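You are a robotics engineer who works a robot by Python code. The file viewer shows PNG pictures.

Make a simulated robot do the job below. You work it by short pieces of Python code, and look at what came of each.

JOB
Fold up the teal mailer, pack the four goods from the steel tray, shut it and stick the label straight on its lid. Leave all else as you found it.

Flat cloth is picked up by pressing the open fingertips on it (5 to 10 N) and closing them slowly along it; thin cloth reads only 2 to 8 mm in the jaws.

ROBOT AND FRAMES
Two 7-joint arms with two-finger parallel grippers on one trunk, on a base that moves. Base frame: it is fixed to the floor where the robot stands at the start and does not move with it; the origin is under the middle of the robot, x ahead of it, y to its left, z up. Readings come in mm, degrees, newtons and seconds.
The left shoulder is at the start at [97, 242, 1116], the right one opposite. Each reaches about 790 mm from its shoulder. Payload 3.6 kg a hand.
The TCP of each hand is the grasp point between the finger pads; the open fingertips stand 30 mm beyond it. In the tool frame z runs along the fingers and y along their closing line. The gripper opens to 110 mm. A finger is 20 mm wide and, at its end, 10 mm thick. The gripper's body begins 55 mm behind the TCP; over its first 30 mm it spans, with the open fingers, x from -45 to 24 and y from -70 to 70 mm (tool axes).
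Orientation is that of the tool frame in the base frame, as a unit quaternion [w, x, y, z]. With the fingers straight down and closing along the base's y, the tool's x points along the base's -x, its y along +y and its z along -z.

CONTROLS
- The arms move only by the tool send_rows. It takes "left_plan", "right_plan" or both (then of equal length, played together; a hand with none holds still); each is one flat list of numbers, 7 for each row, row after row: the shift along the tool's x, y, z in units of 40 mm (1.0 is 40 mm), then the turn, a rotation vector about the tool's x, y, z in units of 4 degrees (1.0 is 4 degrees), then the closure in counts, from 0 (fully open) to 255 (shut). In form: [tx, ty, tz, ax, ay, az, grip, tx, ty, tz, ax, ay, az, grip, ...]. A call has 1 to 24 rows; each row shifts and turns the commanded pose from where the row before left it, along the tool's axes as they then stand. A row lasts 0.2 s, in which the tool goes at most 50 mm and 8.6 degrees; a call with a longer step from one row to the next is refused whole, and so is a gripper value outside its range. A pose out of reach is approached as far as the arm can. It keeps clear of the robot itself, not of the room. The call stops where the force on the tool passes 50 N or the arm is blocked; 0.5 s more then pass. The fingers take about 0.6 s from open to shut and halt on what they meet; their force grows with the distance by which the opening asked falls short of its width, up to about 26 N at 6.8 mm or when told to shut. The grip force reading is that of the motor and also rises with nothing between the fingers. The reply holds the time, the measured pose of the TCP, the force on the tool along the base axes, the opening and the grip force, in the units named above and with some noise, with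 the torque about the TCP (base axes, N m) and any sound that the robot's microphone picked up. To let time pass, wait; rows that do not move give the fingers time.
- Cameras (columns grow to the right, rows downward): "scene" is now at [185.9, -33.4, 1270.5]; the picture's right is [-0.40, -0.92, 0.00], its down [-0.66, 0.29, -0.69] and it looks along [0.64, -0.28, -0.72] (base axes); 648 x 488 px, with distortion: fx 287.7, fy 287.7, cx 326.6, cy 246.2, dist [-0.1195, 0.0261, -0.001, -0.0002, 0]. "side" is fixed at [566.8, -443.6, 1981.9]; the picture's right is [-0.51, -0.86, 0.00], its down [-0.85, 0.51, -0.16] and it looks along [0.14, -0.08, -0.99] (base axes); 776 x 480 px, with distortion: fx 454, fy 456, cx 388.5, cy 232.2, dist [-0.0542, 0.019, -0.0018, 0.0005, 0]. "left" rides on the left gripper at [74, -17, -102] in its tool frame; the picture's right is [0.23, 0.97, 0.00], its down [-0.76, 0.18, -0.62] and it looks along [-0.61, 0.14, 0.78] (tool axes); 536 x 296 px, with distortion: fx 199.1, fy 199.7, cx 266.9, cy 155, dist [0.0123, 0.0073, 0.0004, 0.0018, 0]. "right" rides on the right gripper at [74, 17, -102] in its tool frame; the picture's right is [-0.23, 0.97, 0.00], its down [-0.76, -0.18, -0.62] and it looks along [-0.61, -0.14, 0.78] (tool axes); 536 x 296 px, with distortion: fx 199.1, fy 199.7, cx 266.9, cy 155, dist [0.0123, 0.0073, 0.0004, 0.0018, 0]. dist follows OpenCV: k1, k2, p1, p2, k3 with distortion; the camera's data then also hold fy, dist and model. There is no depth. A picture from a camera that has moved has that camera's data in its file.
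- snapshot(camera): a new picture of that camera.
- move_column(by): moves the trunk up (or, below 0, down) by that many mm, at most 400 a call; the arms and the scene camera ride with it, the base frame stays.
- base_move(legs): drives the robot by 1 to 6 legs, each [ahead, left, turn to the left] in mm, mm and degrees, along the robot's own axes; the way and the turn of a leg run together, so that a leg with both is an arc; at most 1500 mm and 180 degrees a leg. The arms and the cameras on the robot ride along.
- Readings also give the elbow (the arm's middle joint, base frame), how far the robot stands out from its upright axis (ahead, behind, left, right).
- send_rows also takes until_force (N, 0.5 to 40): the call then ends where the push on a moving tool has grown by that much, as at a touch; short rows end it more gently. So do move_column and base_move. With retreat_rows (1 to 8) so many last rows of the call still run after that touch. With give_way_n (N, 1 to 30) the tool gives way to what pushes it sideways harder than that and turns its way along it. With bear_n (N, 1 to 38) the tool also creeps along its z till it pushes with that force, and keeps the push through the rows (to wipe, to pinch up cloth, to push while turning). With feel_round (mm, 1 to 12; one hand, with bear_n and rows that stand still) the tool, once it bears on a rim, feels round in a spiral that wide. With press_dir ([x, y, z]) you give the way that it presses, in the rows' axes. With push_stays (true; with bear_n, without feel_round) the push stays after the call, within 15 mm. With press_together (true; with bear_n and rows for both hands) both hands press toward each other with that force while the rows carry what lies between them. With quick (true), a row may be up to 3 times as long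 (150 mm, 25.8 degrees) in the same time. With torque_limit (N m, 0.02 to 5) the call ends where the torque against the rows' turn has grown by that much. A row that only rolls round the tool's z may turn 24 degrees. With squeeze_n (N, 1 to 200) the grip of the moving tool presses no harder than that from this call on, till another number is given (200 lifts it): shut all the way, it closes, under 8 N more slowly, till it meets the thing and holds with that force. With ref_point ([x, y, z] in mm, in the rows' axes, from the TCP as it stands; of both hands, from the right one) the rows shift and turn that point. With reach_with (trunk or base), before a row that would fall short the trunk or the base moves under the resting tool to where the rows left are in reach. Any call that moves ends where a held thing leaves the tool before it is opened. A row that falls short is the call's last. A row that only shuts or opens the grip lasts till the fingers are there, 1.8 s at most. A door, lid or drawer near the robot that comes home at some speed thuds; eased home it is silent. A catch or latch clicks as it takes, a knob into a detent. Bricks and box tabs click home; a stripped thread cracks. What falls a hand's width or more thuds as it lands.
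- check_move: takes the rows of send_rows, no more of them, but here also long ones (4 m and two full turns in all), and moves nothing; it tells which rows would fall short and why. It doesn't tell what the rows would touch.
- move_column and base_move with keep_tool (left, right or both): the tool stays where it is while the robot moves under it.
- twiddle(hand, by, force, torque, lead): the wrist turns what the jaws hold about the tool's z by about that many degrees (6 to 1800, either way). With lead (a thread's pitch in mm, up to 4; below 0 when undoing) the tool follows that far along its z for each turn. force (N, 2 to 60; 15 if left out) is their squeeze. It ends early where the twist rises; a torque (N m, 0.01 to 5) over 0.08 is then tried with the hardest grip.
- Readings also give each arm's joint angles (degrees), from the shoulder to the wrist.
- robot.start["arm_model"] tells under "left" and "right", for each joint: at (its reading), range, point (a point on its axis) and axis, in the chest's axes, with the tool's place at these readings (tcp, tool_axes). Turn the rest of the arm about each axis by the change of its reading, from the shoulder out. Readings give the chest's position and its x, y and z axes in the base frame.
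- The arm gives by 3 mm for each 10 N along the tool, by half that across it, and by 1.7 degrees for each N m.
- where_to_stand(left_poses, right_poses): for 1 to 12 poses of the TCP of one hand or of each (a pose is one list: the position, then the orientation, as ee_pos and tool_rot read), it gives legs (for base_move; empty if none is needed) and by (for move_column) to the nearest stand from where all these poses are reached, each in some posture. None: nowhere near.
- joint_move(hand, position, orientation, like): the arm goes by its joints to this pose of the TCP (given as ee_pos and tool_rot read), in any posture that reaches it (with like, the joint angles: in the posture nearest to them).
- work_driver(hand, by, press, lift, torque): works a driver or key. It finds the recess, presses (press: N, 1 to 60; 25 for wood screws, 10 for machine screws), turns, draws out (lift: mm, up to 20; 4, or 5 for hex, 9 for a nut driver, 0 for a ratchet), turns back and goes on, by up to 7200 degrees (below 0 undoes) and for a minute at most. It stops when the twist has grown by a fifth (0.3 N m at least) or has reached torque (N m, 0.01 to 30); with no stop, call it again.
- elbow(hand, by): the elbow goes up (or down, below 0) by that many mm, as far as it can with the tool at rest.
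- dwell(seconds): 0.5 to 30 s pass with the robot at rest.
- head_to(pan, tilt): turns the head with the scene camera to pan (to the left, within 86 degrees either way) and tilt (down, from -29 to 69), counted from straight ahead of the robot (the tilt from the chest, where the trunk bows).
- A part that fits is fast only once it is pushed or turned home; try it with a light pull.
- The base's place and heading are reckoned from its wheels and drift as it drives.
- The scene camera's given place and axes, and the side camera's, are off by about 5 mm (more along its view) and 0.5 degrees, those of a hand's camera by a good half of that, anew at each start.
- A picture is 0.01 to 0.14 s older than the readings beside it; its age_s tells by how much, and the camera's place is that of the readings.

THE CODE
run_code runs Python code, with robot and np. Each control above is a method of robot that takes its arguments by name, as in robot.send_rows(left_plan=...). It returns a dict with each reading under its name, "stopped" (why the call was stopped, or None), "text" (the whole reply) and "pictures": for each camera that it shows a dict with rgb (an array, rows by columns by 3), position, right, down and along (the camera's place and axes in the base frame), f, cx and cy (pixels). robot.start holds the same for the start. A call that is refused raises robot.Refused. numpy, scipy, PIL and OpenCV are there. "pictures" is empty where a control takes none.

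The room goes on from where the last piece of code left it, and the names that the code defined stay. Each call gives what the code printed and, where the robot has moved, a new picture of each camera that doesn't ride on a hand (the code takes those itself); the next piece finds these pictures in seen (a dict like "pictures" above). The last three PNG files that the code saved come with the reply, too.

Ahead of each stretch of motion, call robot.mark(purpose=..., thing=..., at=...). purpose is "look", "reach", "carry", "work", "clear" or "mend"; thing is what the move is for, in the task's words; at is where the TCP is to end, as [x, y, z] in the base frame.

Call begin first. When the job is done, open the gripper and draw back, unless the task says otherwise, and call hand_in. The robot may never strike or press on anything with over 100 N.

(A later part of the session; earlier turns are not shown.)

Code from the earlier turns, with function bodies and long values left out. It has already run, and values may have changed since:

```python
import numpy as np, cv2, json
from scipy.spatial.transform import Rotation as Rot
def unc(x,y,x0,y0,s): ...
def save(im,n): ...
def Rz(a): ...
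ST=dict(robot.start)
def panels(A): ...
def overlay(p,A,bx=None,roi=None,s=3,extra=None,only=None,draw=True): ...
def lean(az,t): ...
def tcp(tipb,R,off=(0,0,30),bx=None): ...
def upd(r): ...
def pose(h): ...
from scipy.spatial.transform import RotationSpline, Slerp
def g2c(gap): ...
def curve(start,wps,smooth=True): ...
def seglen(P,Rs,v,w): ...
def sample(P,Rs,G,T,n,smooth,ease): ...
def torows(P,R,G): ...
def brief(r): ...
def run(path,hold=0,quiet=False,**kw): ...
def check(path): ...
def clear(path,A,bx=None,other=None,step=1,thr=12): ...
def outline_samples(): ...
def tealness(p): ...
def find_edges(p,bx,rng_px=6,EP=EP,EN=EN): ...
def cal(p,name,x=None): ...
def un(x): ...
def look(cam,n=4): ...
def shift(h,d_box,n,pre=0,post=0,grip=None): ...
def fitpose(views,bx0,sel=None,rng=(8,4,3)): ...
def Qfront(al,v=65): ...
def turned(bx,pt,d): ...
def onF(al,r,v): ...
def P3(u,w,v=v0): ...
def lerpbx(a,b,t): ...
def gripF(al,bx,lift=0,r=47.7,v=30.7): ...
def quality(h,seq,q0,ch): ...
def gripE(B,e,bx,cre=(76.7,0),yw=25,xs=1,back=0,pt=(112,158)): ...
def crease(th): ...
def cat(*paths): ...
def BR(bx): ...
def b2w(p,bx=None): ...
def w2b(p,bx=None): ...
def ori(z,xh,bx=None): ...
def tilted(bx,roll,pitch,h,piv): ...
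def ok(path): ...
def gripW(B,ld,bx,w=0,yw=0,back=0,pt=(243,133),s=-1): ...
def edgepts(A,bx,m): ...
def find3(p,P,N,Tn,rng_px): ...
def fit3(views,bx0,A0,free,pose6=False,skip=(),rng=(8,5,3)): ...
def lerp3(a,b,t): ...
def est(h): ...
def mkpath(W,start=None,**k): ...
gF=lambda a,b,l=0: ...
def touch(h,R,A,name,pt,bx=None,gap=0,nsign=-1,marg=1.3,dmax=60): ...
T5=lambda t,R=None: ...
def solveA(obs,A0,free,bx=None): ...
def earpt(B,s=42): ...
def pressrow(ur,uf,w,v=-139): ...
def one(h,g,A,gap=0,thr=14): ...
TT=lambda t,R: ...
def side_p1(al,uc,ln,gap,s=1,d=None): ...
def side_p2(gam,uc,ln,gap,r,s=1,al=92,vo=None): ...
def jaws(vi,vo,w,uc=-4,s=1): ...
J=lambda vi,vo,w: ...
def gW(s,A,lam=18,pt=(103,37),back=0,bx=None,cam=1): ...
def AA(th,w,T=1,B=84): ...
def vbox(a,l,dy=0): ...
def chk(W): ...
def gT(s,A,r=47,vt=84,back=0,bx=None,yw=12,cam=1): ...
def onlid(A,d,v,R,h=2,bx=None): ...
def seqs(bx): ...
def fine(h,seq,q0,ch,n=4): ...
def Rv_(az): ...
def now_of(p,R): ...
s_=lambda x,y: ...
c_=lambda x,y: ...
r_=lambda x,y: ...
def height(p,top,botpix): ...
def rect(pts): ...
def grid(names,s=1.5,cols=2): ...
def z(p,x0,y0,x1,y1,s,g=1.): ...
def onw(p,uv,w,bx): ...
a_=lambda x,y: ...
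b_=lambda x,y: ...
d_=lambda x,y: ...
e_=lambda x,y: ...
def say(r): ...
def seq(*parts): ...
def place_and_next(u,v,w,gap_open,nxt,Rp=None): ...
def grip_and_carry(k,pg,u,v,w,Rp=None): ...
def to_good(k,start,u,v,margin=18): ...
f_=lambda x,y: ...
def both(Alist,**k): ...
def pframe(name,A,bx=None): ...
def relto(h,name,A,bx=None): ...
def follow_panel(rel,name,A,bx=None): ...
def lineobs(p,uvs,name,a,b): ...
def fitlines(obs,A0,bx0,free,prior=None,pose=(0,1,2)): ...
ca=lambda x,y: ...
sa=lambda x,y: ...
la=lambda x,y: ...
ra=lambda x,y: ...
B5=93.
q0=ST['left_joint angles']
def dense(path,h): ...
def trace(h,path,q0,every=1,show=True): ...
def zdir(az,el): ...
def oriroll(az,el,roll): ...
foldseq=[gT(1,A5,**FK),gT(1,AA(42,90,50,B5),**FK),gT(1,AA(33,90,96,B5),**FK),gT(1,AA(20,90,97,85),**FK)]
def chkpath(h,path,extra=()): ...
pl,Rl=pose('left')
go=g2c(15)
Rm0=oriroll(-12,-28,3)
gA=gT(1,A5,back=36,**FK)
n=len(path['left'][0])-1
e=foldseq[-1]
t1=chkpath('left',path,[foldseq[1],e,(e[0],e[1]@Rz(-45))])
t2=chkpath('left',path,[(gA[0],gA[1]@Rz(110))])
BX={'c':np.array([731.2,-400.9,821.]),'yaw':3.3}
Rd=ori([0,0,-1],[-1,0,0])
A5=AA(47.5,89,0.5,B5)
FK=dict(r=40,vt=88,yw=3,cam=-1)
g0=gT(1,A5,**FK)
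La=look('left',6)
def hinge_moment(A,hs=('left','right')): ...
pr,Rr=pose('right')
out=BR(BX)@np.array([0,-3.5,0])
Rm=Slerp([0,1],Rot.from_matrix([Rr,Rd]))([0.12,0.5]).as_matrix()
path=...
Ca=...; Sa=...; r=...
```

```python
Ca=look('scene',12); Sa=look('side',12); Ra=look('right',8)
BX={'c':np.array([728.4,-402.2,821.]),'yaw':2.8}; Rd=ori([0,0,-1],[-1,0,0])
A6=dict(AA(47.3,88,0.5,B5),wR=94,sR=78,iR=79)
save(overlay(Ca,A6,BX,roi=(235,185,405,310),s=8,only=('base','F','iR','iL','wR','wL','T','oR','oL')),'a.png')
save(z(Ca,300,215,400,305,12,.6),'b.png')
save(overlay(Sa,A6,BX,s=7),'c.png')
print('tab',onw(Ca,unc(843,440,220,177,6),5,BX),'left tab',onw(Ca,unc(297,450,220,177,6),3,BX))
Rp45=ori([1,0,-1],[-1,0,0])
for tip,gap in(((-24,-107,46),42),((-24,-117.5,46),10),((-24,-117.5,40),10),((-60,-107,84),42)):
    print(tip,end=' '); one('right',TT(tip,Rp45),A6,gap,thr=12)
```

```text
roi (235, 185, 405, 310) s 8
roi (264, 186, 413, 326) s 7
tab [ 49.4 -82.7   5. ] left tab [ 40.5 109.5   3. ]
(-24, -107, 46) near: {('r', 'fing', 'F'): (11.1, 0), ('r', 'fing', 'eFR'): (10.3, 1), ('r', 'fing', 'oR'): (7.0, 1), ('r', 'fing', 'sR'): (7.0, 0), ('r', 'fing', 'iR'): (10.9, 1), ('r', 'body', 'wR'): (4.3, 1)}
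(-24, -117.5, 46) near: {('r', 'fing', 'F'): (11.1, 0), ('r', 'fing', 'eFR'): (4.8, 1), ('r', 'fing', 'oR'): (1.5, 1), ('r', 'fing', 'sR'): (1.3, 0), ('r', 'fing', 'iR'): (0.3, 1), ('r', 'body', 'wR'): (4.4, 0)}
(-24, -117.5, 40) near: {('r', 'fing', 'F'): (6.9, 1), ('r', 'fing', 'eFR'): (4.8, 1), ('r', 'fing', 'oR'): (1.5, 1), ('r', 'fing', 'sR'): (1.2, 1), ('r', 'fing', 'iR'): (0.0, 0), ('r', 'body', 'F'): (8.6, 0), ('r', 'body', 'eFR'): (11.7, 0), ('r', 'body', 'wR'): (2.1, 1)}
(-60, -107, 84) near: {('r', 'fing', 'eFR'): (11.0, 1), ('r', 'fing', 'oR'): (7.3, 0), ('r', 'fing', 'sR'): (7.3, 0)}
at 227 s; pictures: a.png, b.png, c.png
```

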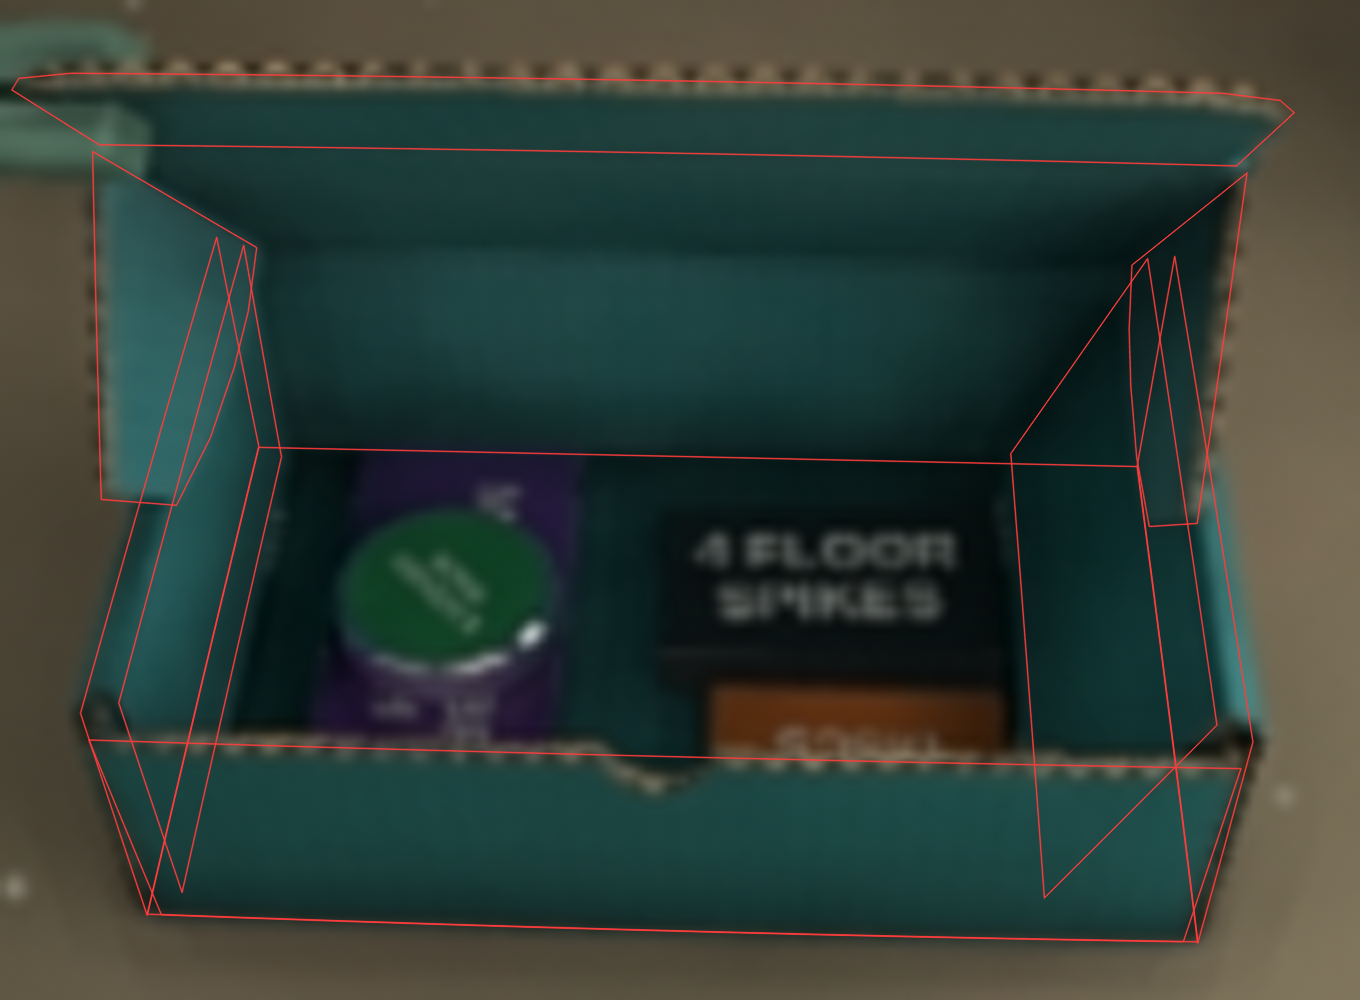

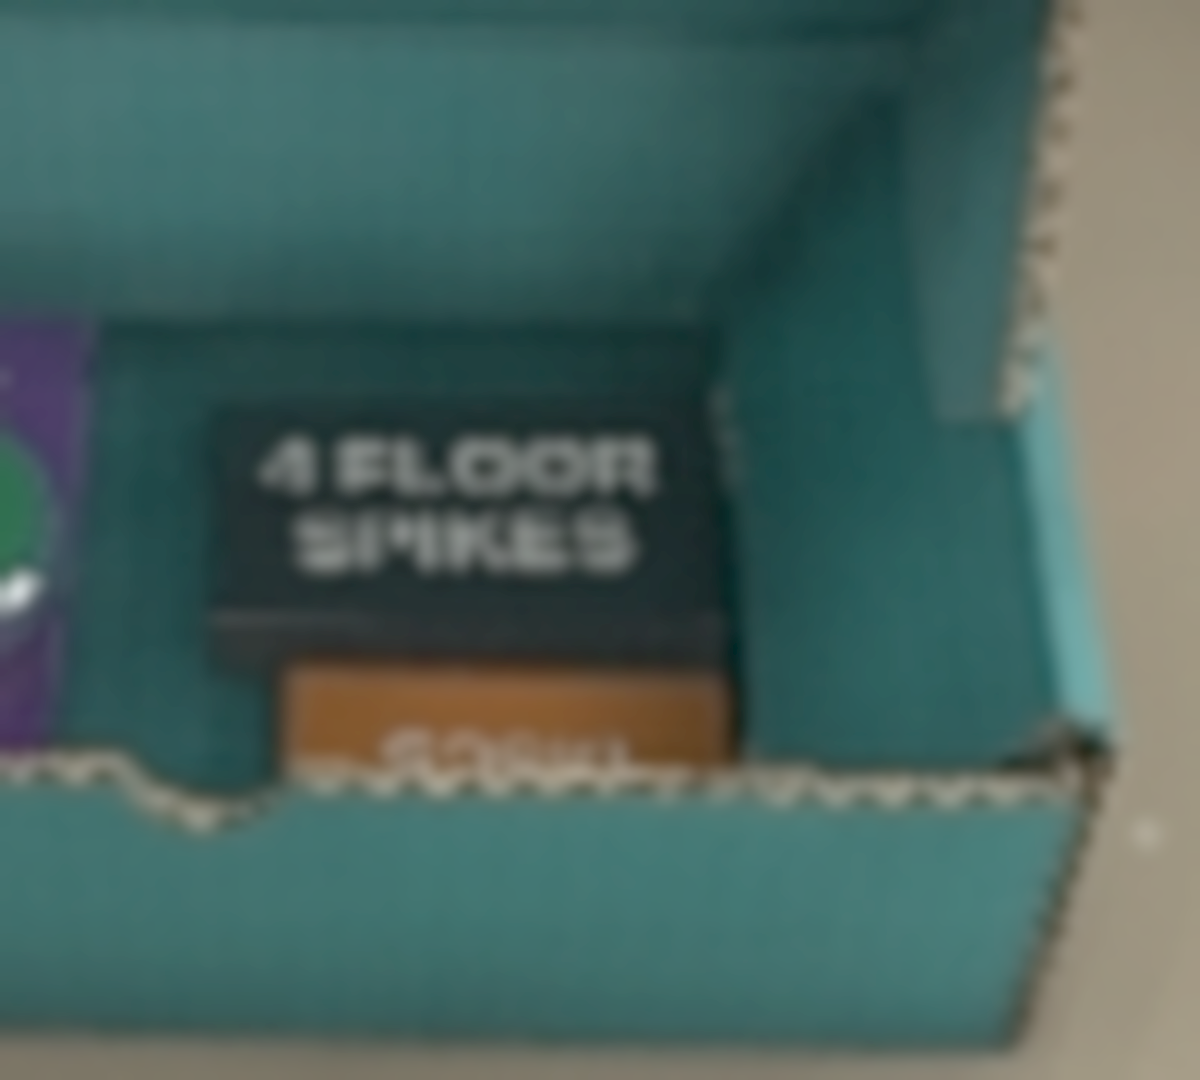

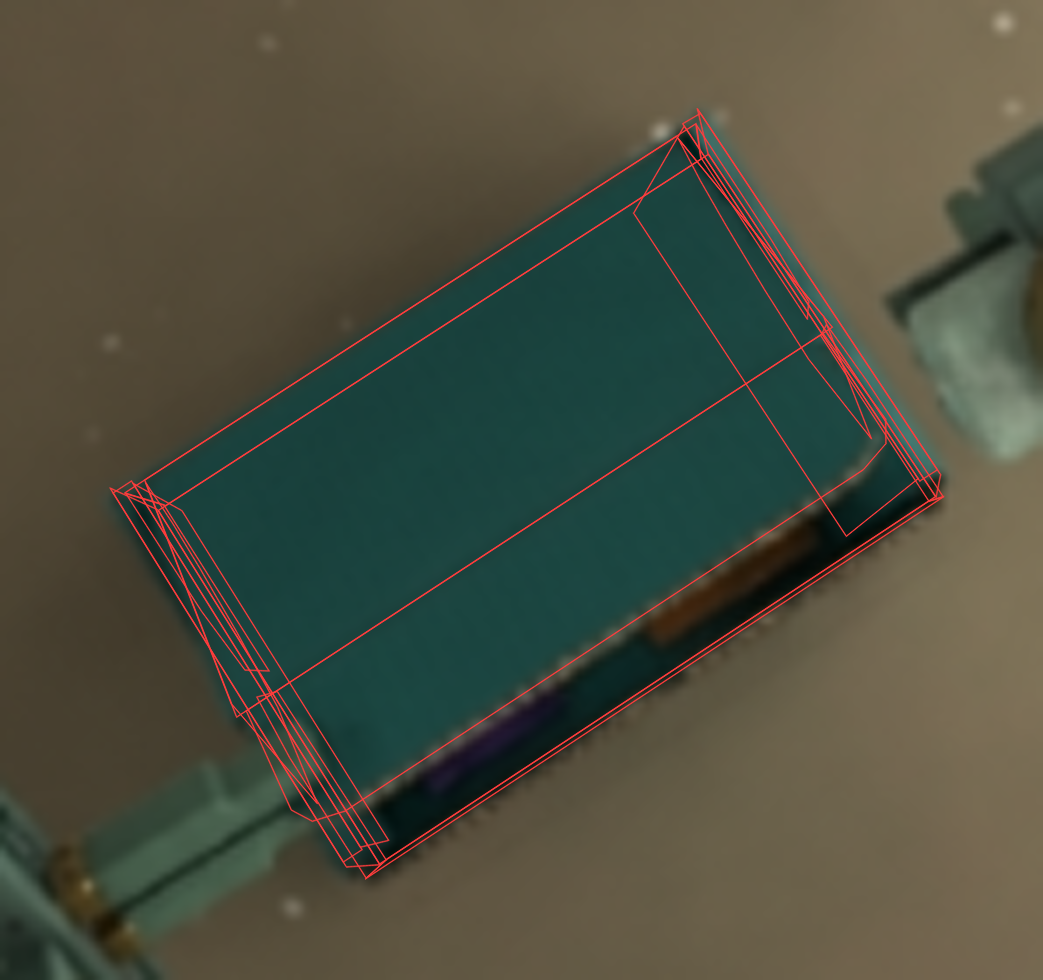

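```python
Rp45=ori([1,0,-1],[-1,0,0])
path=mkpath({'right':[TT((-66,-165,125),Rp45)+(g2c(40),),TT((-74,-112,98),Rp45)+(g2c(44),),TT((-58,-107,79),Rp45),TT((-28,-106.5,48),Rp45)]},v=30,w=7)
clear(path,A6,thr=14)
if ok(path):
    robot.mark(purpose='mend',thing='right inner wall of the mailer',at=[float(x) for x in path['right'][0][-1]])
    r=run(path); say(r)
    Ra=look('right',10); Ca=look('scene',4)
    save(overlay(Ra,A6,BX,roi=(100,0,436,200),s=4.5,only=('F','iR','wR','oR','sR')),'a.png'); save(z(Ra,150,0,400,190,6,.6),'b.png')
```

```text
near: {('r', 'fing', 'wR'): (10.9, 4), ('r', 'fing', 'F'): (9.6, 6), ('r', 'fing', 'eFR'): (10.6, 6), ('r', 'fing', 'oR'): (7.3, 6), ('r', 'fing', 'sR'): (7.3, 6), ('r', 'fing', 'iR'): (13.0, 7), ('r', 'body', 'wR'): (8.7, 7)}
rows 7 check: every row is in reach
t=228.9 stopped=None
 l tcp [ 668.2 -287.4 1034.9] tip(box) [-55.4  87.6 215.1] F(box) [-0.9 -1.5  3.6] gap 1.7 gf 26.0 q [ 79  54 -75  95 -26  64  24]
 r tcp [ 685.  -511.   889.8] tip(box) [ -27.5 -106.6   47.5] F(box) [-0.4 -0.2  0.1] gap 43.3 gf 0.1 q [  89   31  -95  123   64 -110  131]
 | right joints allow a turn about the tool's z of: [110.0, -330.0]
roi (100, 0, 436, 200) s 4.5
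at 229 s; pictures: scene, side, a.png, b.png
```

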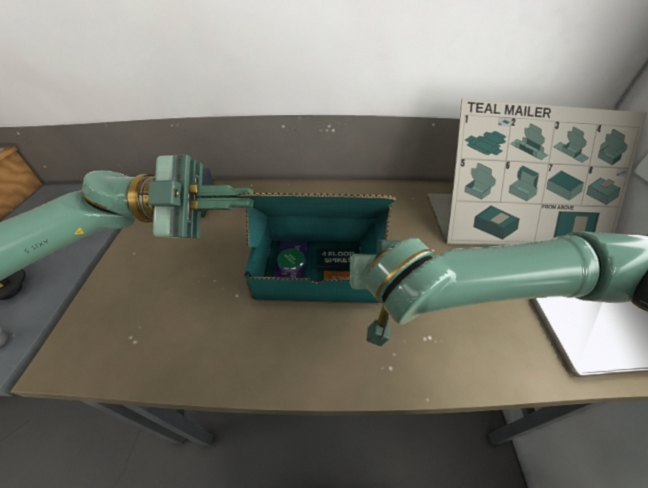

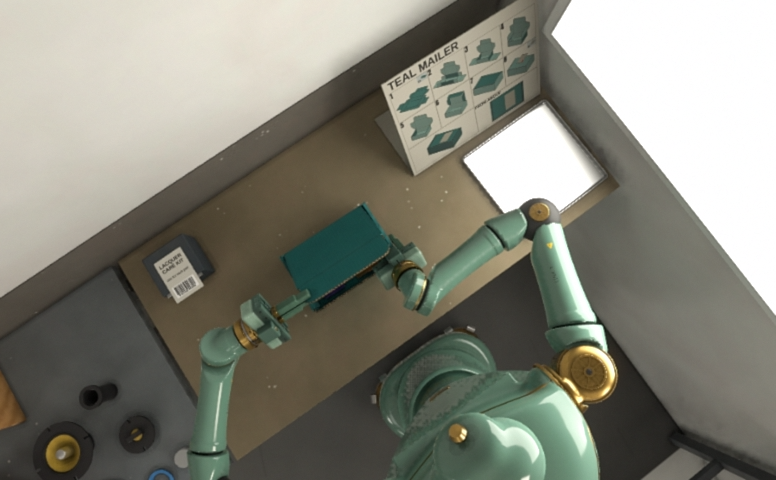

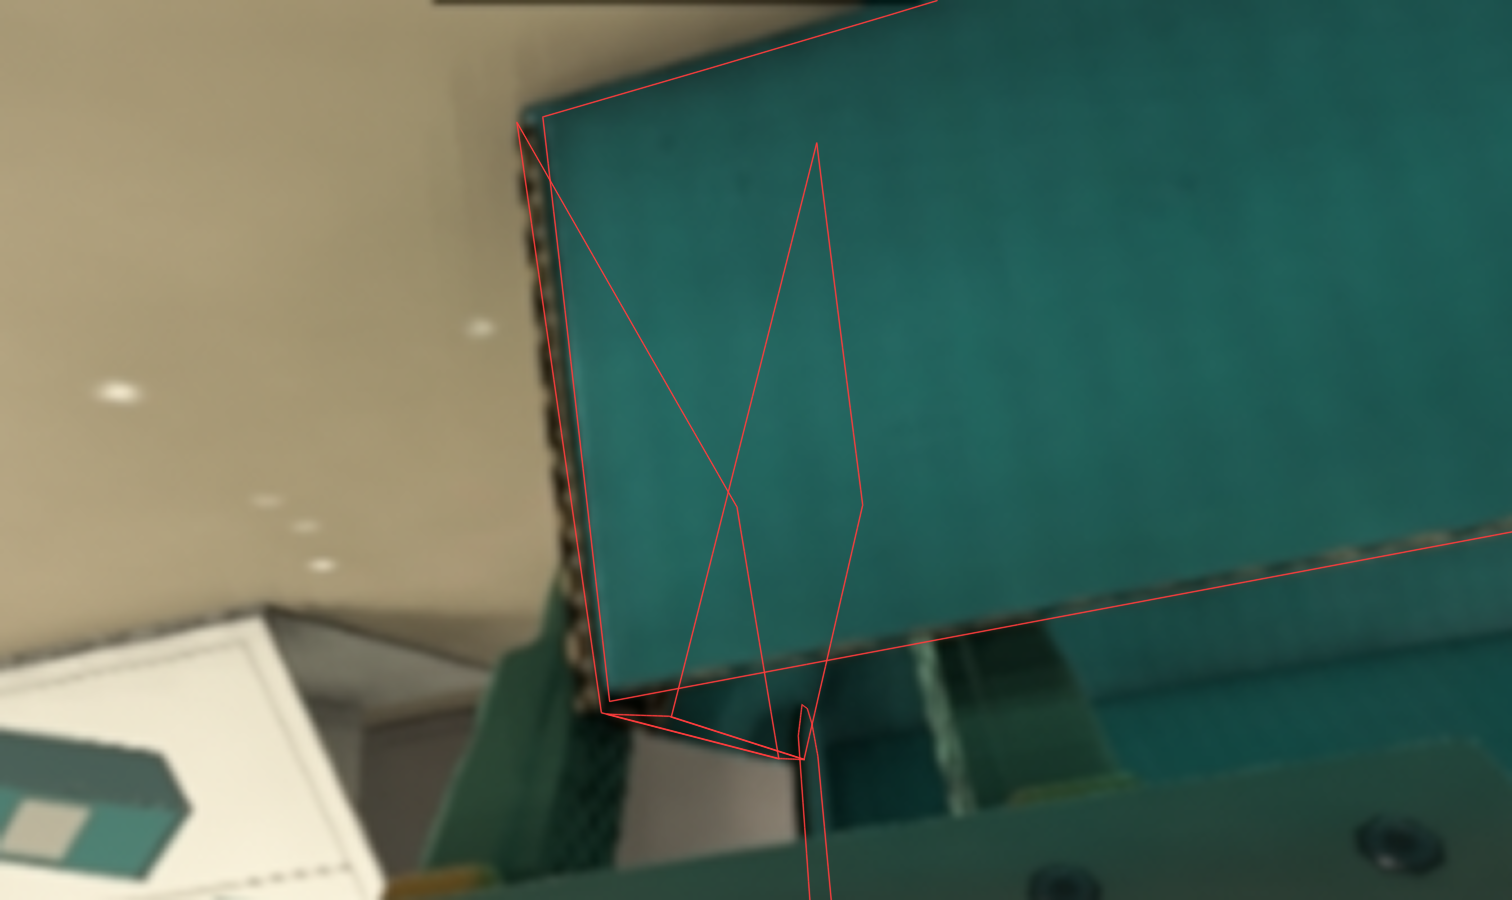

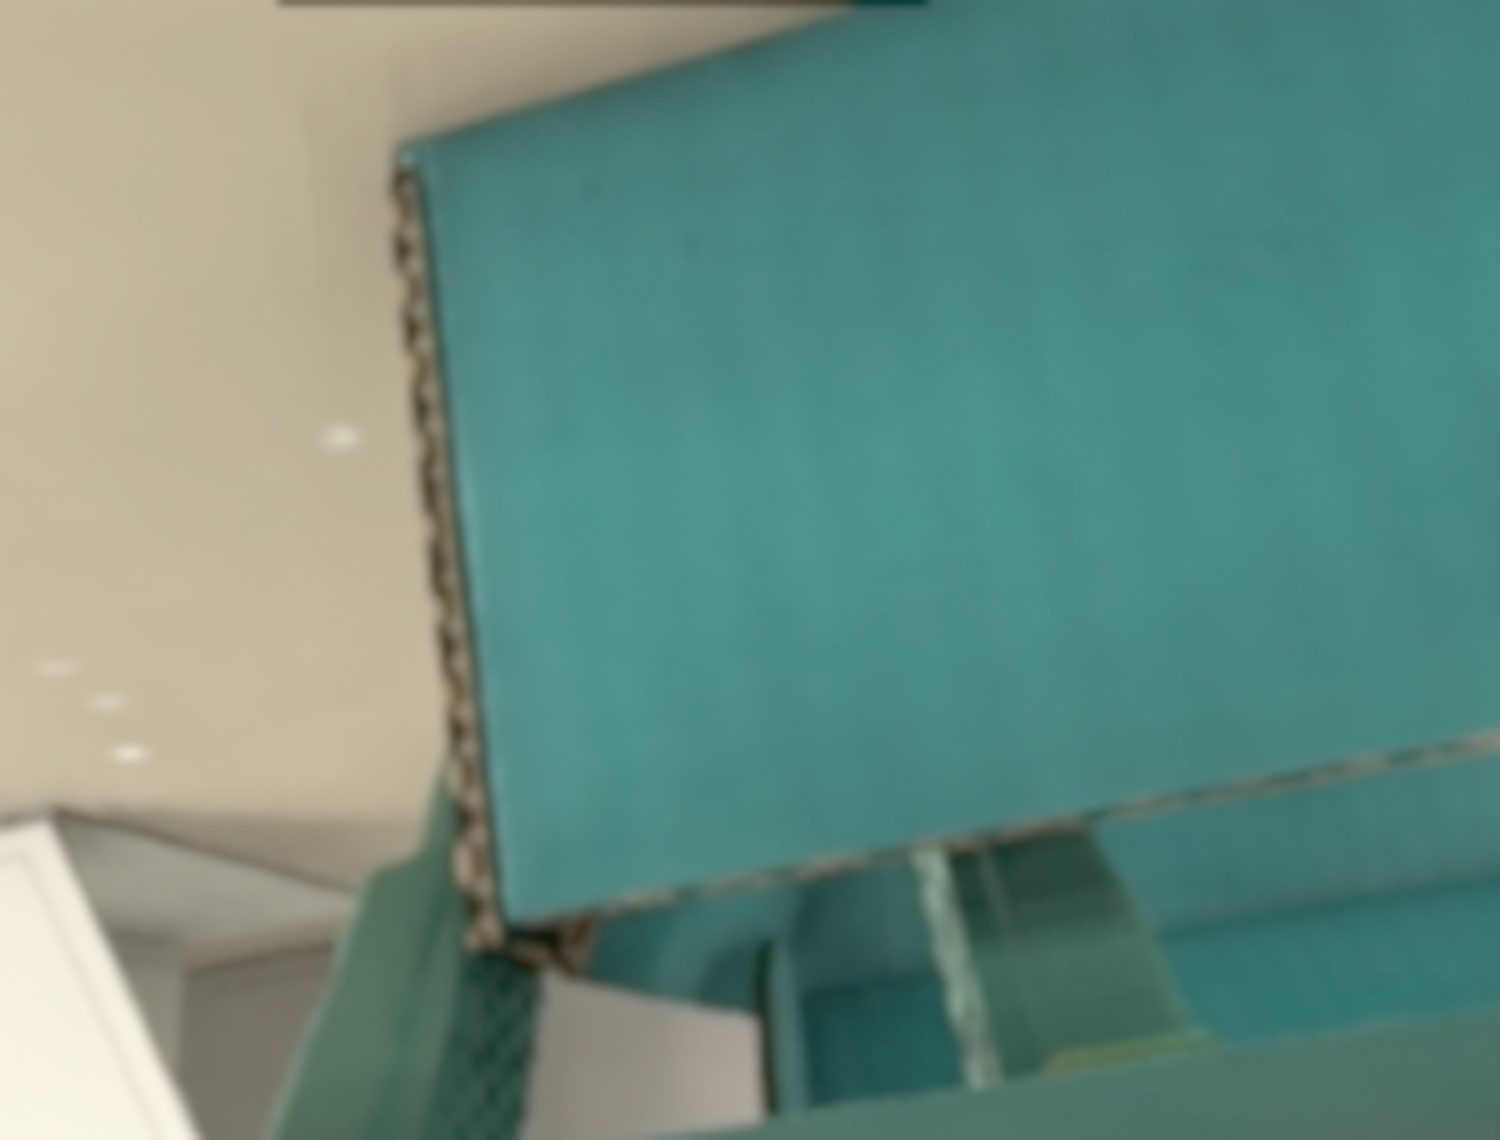

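```python
Rb0=Ra
tg=TT((-27.5,-117.6,48.5),Rp45)
path=seq(({'right':[TT((-27.5,-112,48.5),Rp45)+(g2c(24),),tg+(g2c(5),)]},dict(n=4,ease=False)))
robot.mark(purpose='mend',thing='right inner wall of the mailer',at=[float(x) for x in tg[0]])
r=run(path,hold=2); say(r)
Rb1=look('right',10); Ca=look('scene',6)
save(z(Rb1,220,125,320,190,14,.6),'a.png'); save(z(Ca,235,185,405,310,7,.6),'b.png')
```

```text
t=230.2 stopped=None
 l tcp [ 669.7 -285.9 1033.9] tip(box) [-53.9  89.1 214. ] F(box) [-0.9  1.1  3.3] gap 1.7 gf 26.1 q [ 79  54 -75  94 -26  64  24]
 r tcp [ 685.3 -521.3  890.4] tip(box) [ -27.5 -116.8   48.3] F(box) [1.3 2.  1.1] gap 8.7 gf 17.2 q [  88   33  -95  124   63 -109  130]
 | left_mean force: [-1.54, 0.66, 3.71]
 | right_mean force: [0.8, 1.8, 1.09]
 | right joints allow a turn about the tool's z of: [110.0, -330.0]
at 230 s; pictures: scene, side, a.png, b.png
```

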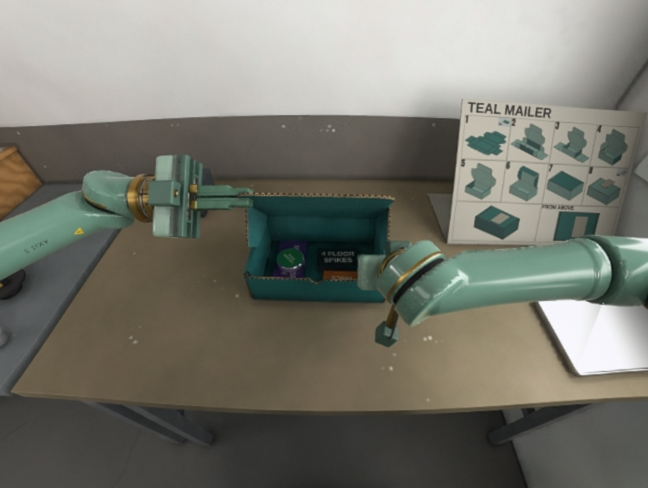

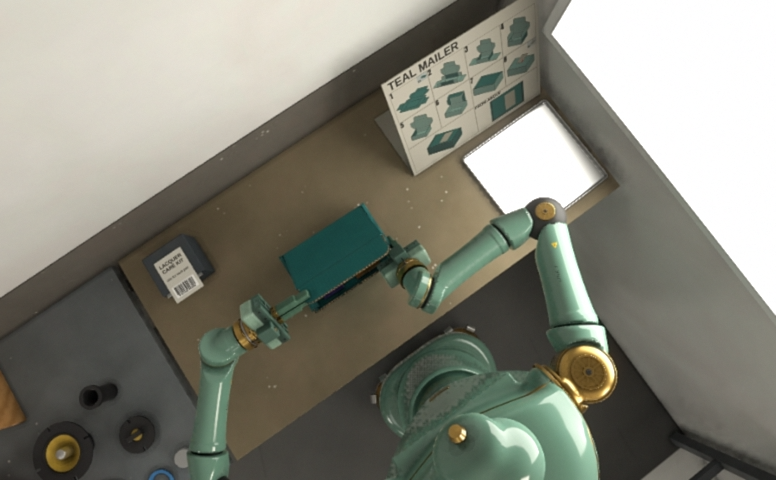

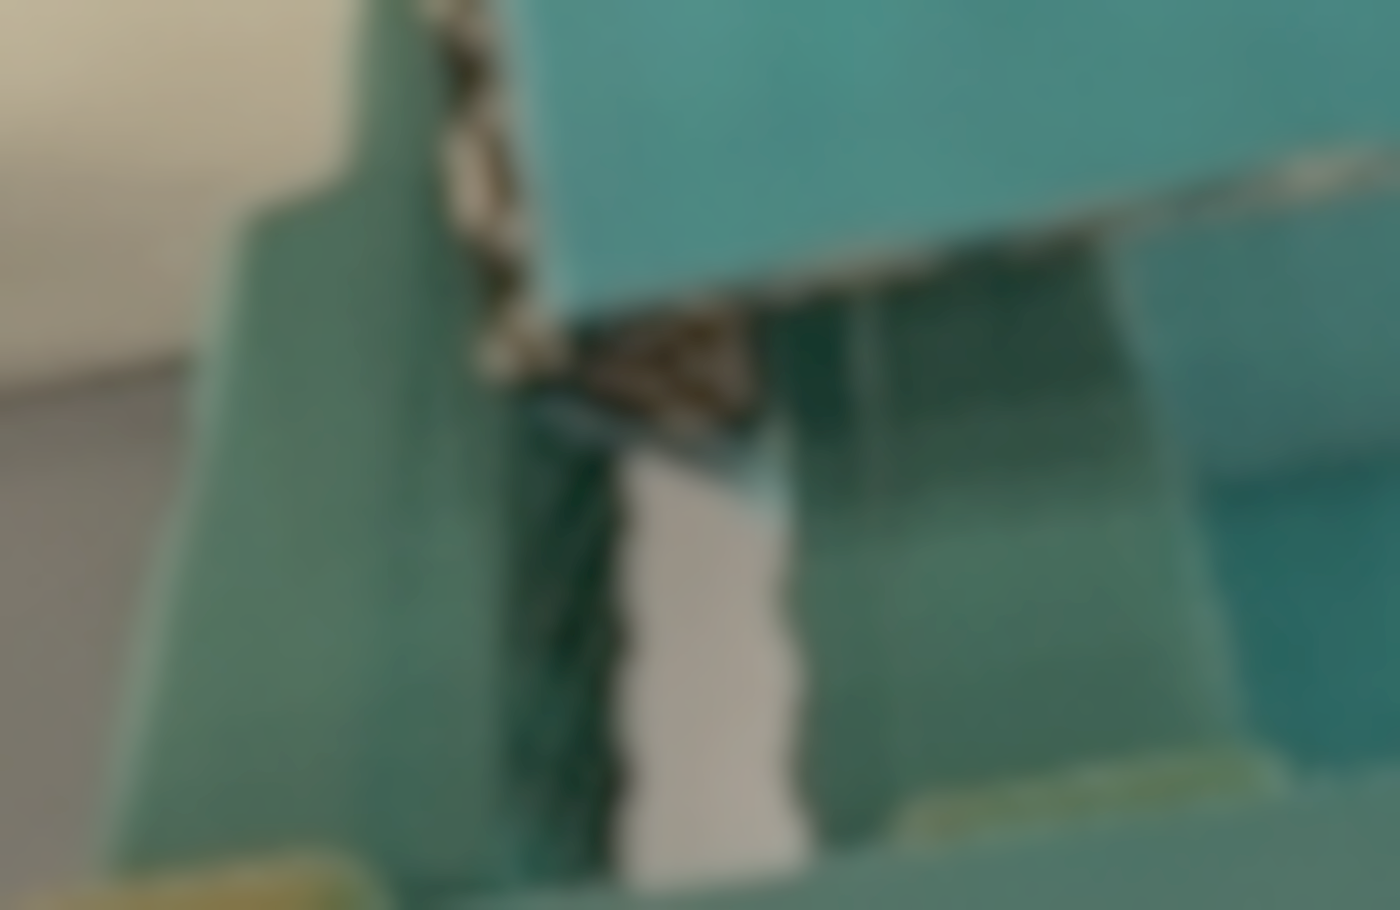

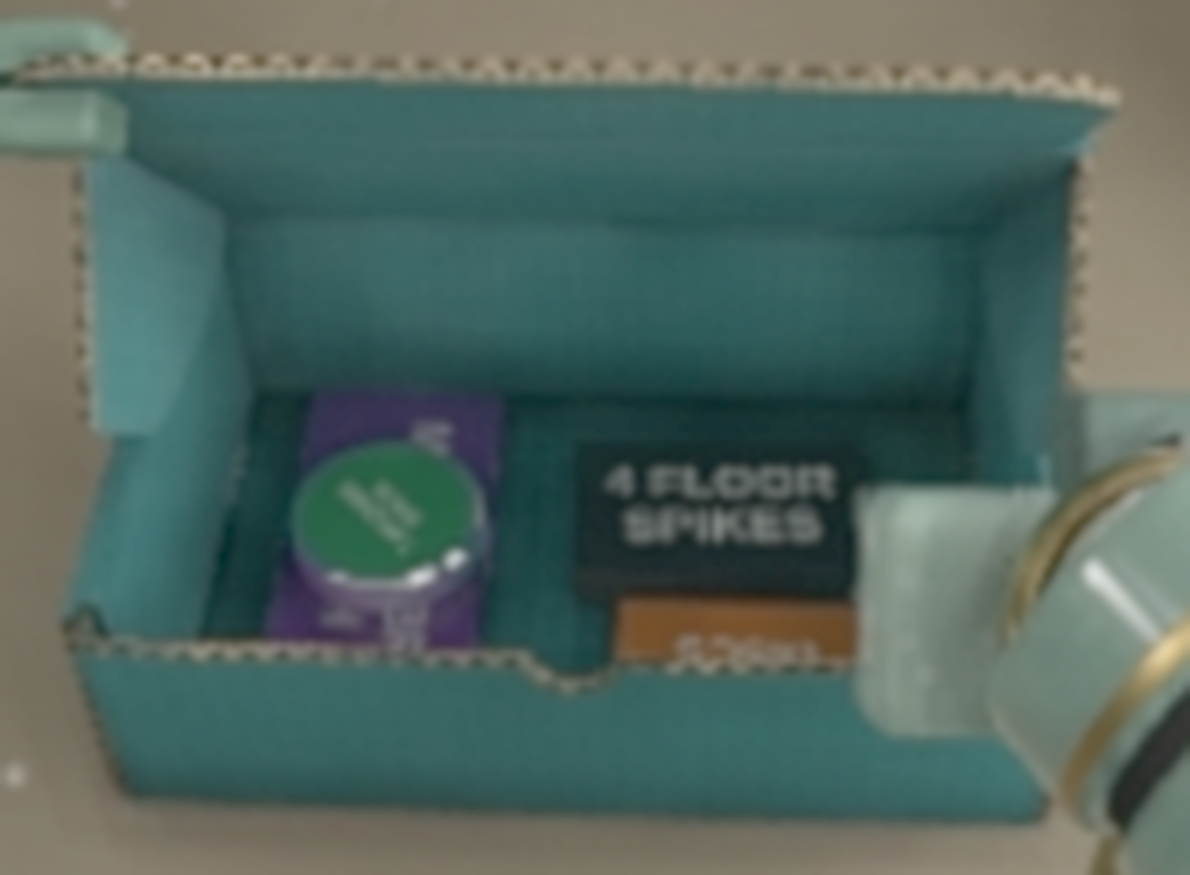

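```python
robot.mark(purpose='mend',thing='right inner wall of the mailer',at=[float(x) for x in pose('right')[0]-[0,0,6]])
r=upd(robot.send_rows(right_plan=shift('right',[0,0,-11],4,post=2))); brief(r); say(r)
Rb2=look('right',10)
save(np.vstack([z(Rb1,220,125,320,175,12,.6),z(Rb2,220,135,320,185,12,.6)]),'a.png')
```

```text
t=231.7 stopped=None
 l tcp [ 669.5 -285.9 1033.8] tip(box) [-54.1  89.1 214. ] F(box) [-1.7  1.6  2.1] gap 1.7 gf 26.4 q [ 79  54 -75  94 -26  64  24]
 r tcp [ 685.6 -521.1  890.3] tip(box) [ -27.  -116.7   48.4] F(box) [ 2.3  0.1 22.1] gap 9.3 gf 15.5 q [  88   33  -95  124   62 -109  130]
 | left_mean force: [-0.75, 1.37, 1.93]
 | right_mean force: [2.0, 0.46, 23.27]
 | right joints allow a turn about the tool's z of: [110.0, -330.0]
at 232 s; pictures: scene, side, a.png
```

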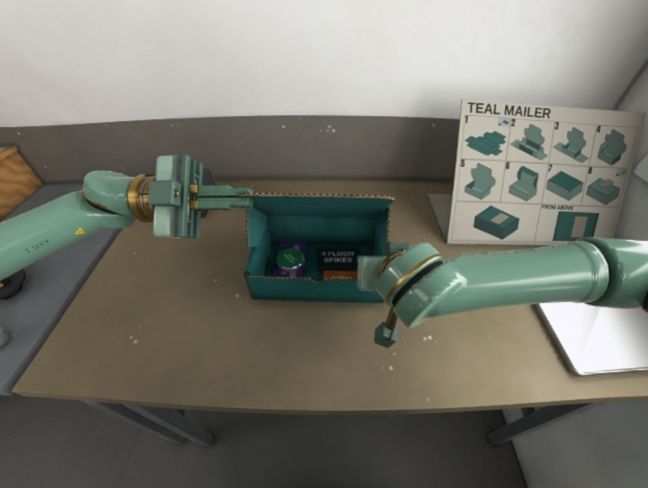

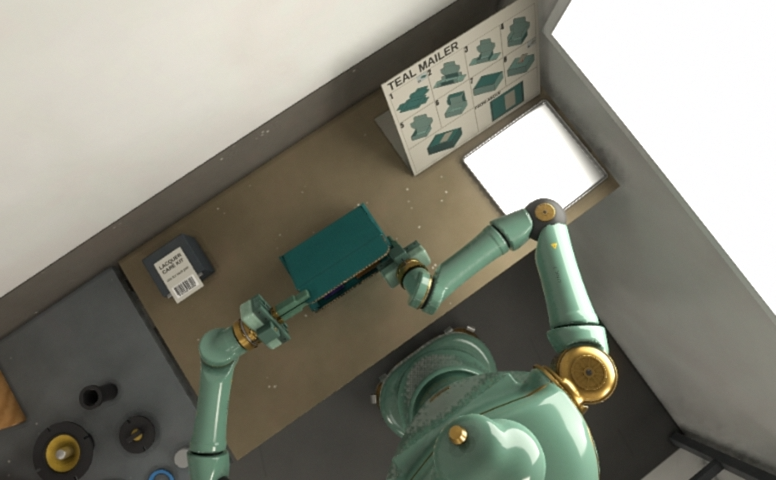

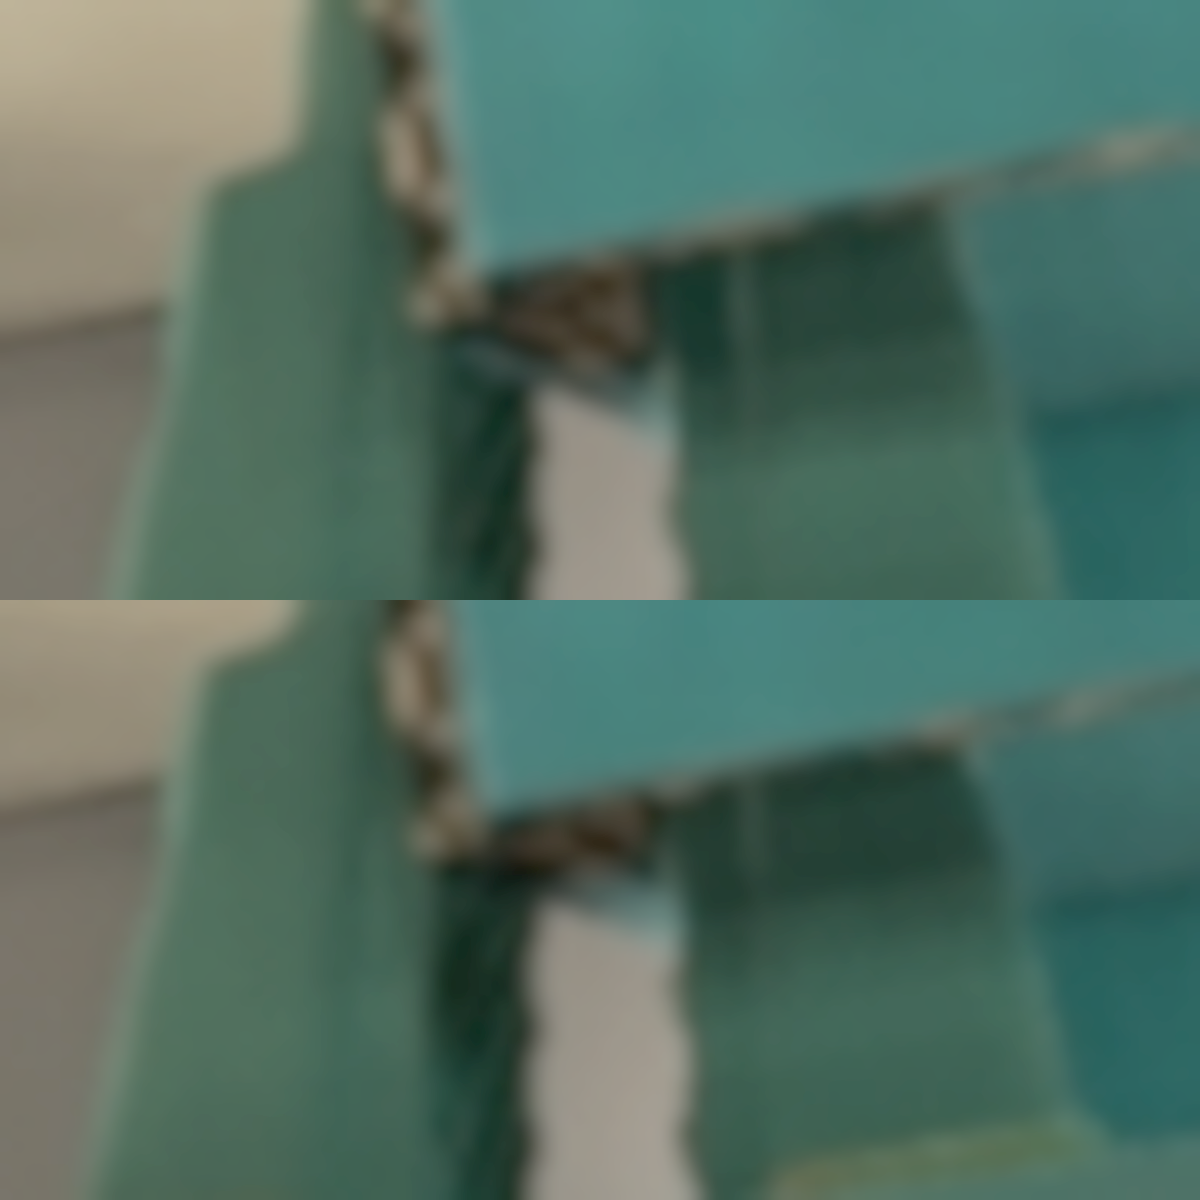

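```python
r=upd(robot.send_rows(right_plan=shift('right',[0,0,-7],3,post=2))); brief(r); say(r)
Rb3=look('right',10)
save(np.vstack([z(Rb2,220,135,320,185,12,.6),z(Rb3,220,140,320,190,12,.6)]),'a.png')
```

```text
t=232.8 stopped=None
 l tcp [ 669.5 -286.1 1034.1] tip(box) [-54.1  88.9 214.3] F(box) [-0.4  1.1  1.2] gap 1.7 gf 26.0 q [ 79  54 -75  94 -26  64  24]
 r tcp [ 684.1 -521.4  881.5] tip(box) [ -28.7 -116.8   39.4] F(box) [ 0.2  0.1 18. ] gap 9.3 gf 15.8 q [  87   33  -96  124   61 -108  130]
 | left_mean force: [-0.24, 1.25, 1.51]
 | right_mean force: [-0.4, 0.0, 18.19]
 | right joints allow a turn about the tool's z of: [120.0, -330.0]
 | heard: click, click
  SOUND> heard: click, click
at 233 s; pictures: scene, side, a.png
```

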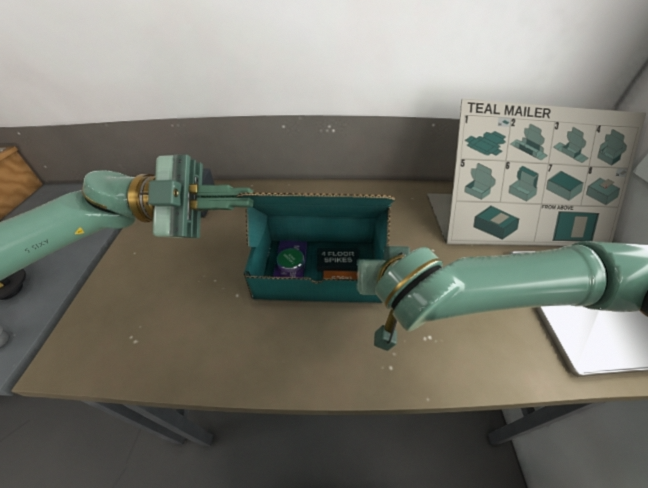

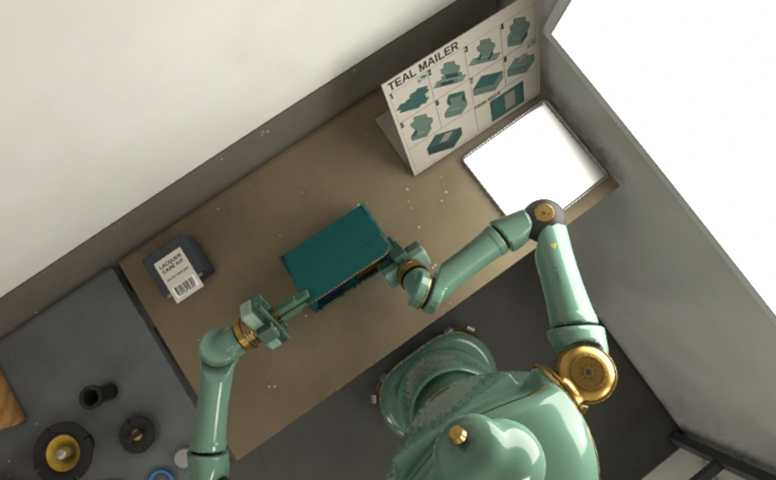

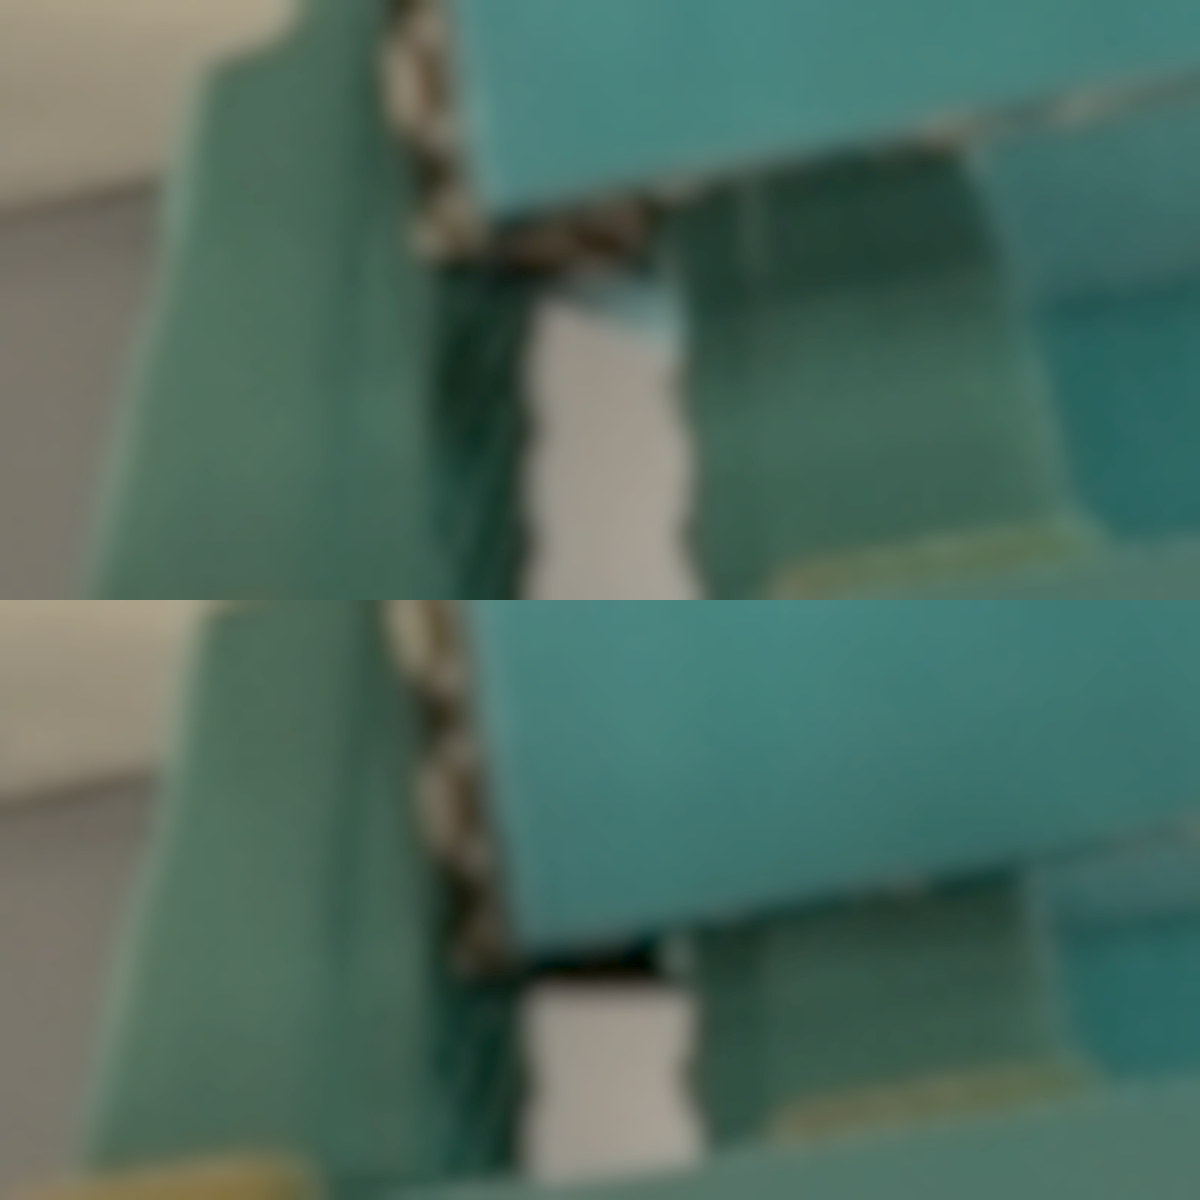

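```python
A6=dict(AA(47.2,88,0.5,B5),wR=88)
robot.mark(purpose='mend',thing='right inner wall of the mailer',at=[float(x) for x in pose('right')[0]])
r=upd(robot.send_rows(right_plan=shift('right',[0,0,7],2)+shift('right',[0,0,1],1,post=1,grip=g2c(18)))); brief(r); say(r)
Rb4=look('right',10); Ca=look('scene',8); Sa=look('side',8)
save(np.vstack([z(Rb3,220,140,320,190,12,.6),z(Rb4,220,135,320,185,12,.6)]),'a.png')
save(overlay(Ca,A6,BX,roi=(235,185,405,310),s=8,only=('base','F','iR','iL','wR','wL','T','oR','oL')),'b.png')
t=w2b(pose('right')[0]+30*pose('right')[1][:,2])
path=mkpath({'right':[TT(t+[-28,0,32],Rp45),TT((-84,-108,100),Rp45),TT((-96,0,106),Rp45),TT((-86,110,103),Rp45)+(g2c(24),),TT((-60,117,82),Rp45),TT((-28,117,50),Rp45)]},v=40,w=7)
clear(path,A6,thr=14); ok(path); print(trace('right',path,ST['right_joint angles'],every=3)[:4])
```

```text
t=233.9 stopped=None
 l tcp [ 669.8 -285.5 1035. ] tip(box) [-53.8  89.5 215.2] F(box) [-1.9  0.4  3.5] gap 1.7 gf 26.3 q [ 79  54 -75  94 -26  64  25]
 r tcp [ 684.3 -521.3  881.4] tip(box) [ -28.5 -116.8   39.3] F(box) [0.1 1.1 0. ] gap 18.0 gf 0.2 q [  87   33  -96  124   61 -108  130]
 | right joints allow a turn about the tool's z of: [110.0, -330.0]
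roi (235, 185, 405, 310) s 8
near: {('r', 'fing', 'F'): (2.8, 0), ('r', 'fing', 'eFR'): (7.7, 2), ('r', 'fing', 'oR'): (4.4, 2), ('r', 'fing', 'sR'): (4.4, 2), ('r', 'fing', 'iR'): (5.2, 1), ('r', 'body', 'F'): (10.8, 0), ('r', 'body', 'wR'): (5.3, 0), 'hands': (9.6, 11), ('r', 'fing', 'eFL'): (11.3, 12), ('r', 'fing', 'oL'): (8.0, 12), ('r', 'fing', 'sL'): (8.0, 12), ('r', 'fing', 'iL'): (8.2, 11), ('r', 'body', 'wL'): (9.7, 12)}
rows 12 check: every row is in reach
0 [ -42. -117.   55.] [  86.   34.  -91.  128.   66. -115.  132.] err 0.1 [ 551. -818. 1039.]
3 [-91. -88. 103.] [  98.   26.  -95.  135.   87. -130.  153.] err 0.1 [ 576. -777. 1093.]
6 [-93.  43. 106.] [ 112.   -2. -104.  114.   92. -116.  158.] err 0.0 [ 580. -629. 1167.]
9 [-62. 117.  84.] [ 103.  -12. -101.   92.   85. -113.  147.] err 0.1 [ 568. -573. 1117.]
11 [-28. 117.  50.] [  92.  -11.  -97.   85.   72. -112.  136.] err 0.1 [ 565. -581. 1060.]
(np.float64(0.1), np.float64(7.7), 1039, 10)
at 234 s; pictures: scene, side, a.png, b.png
```

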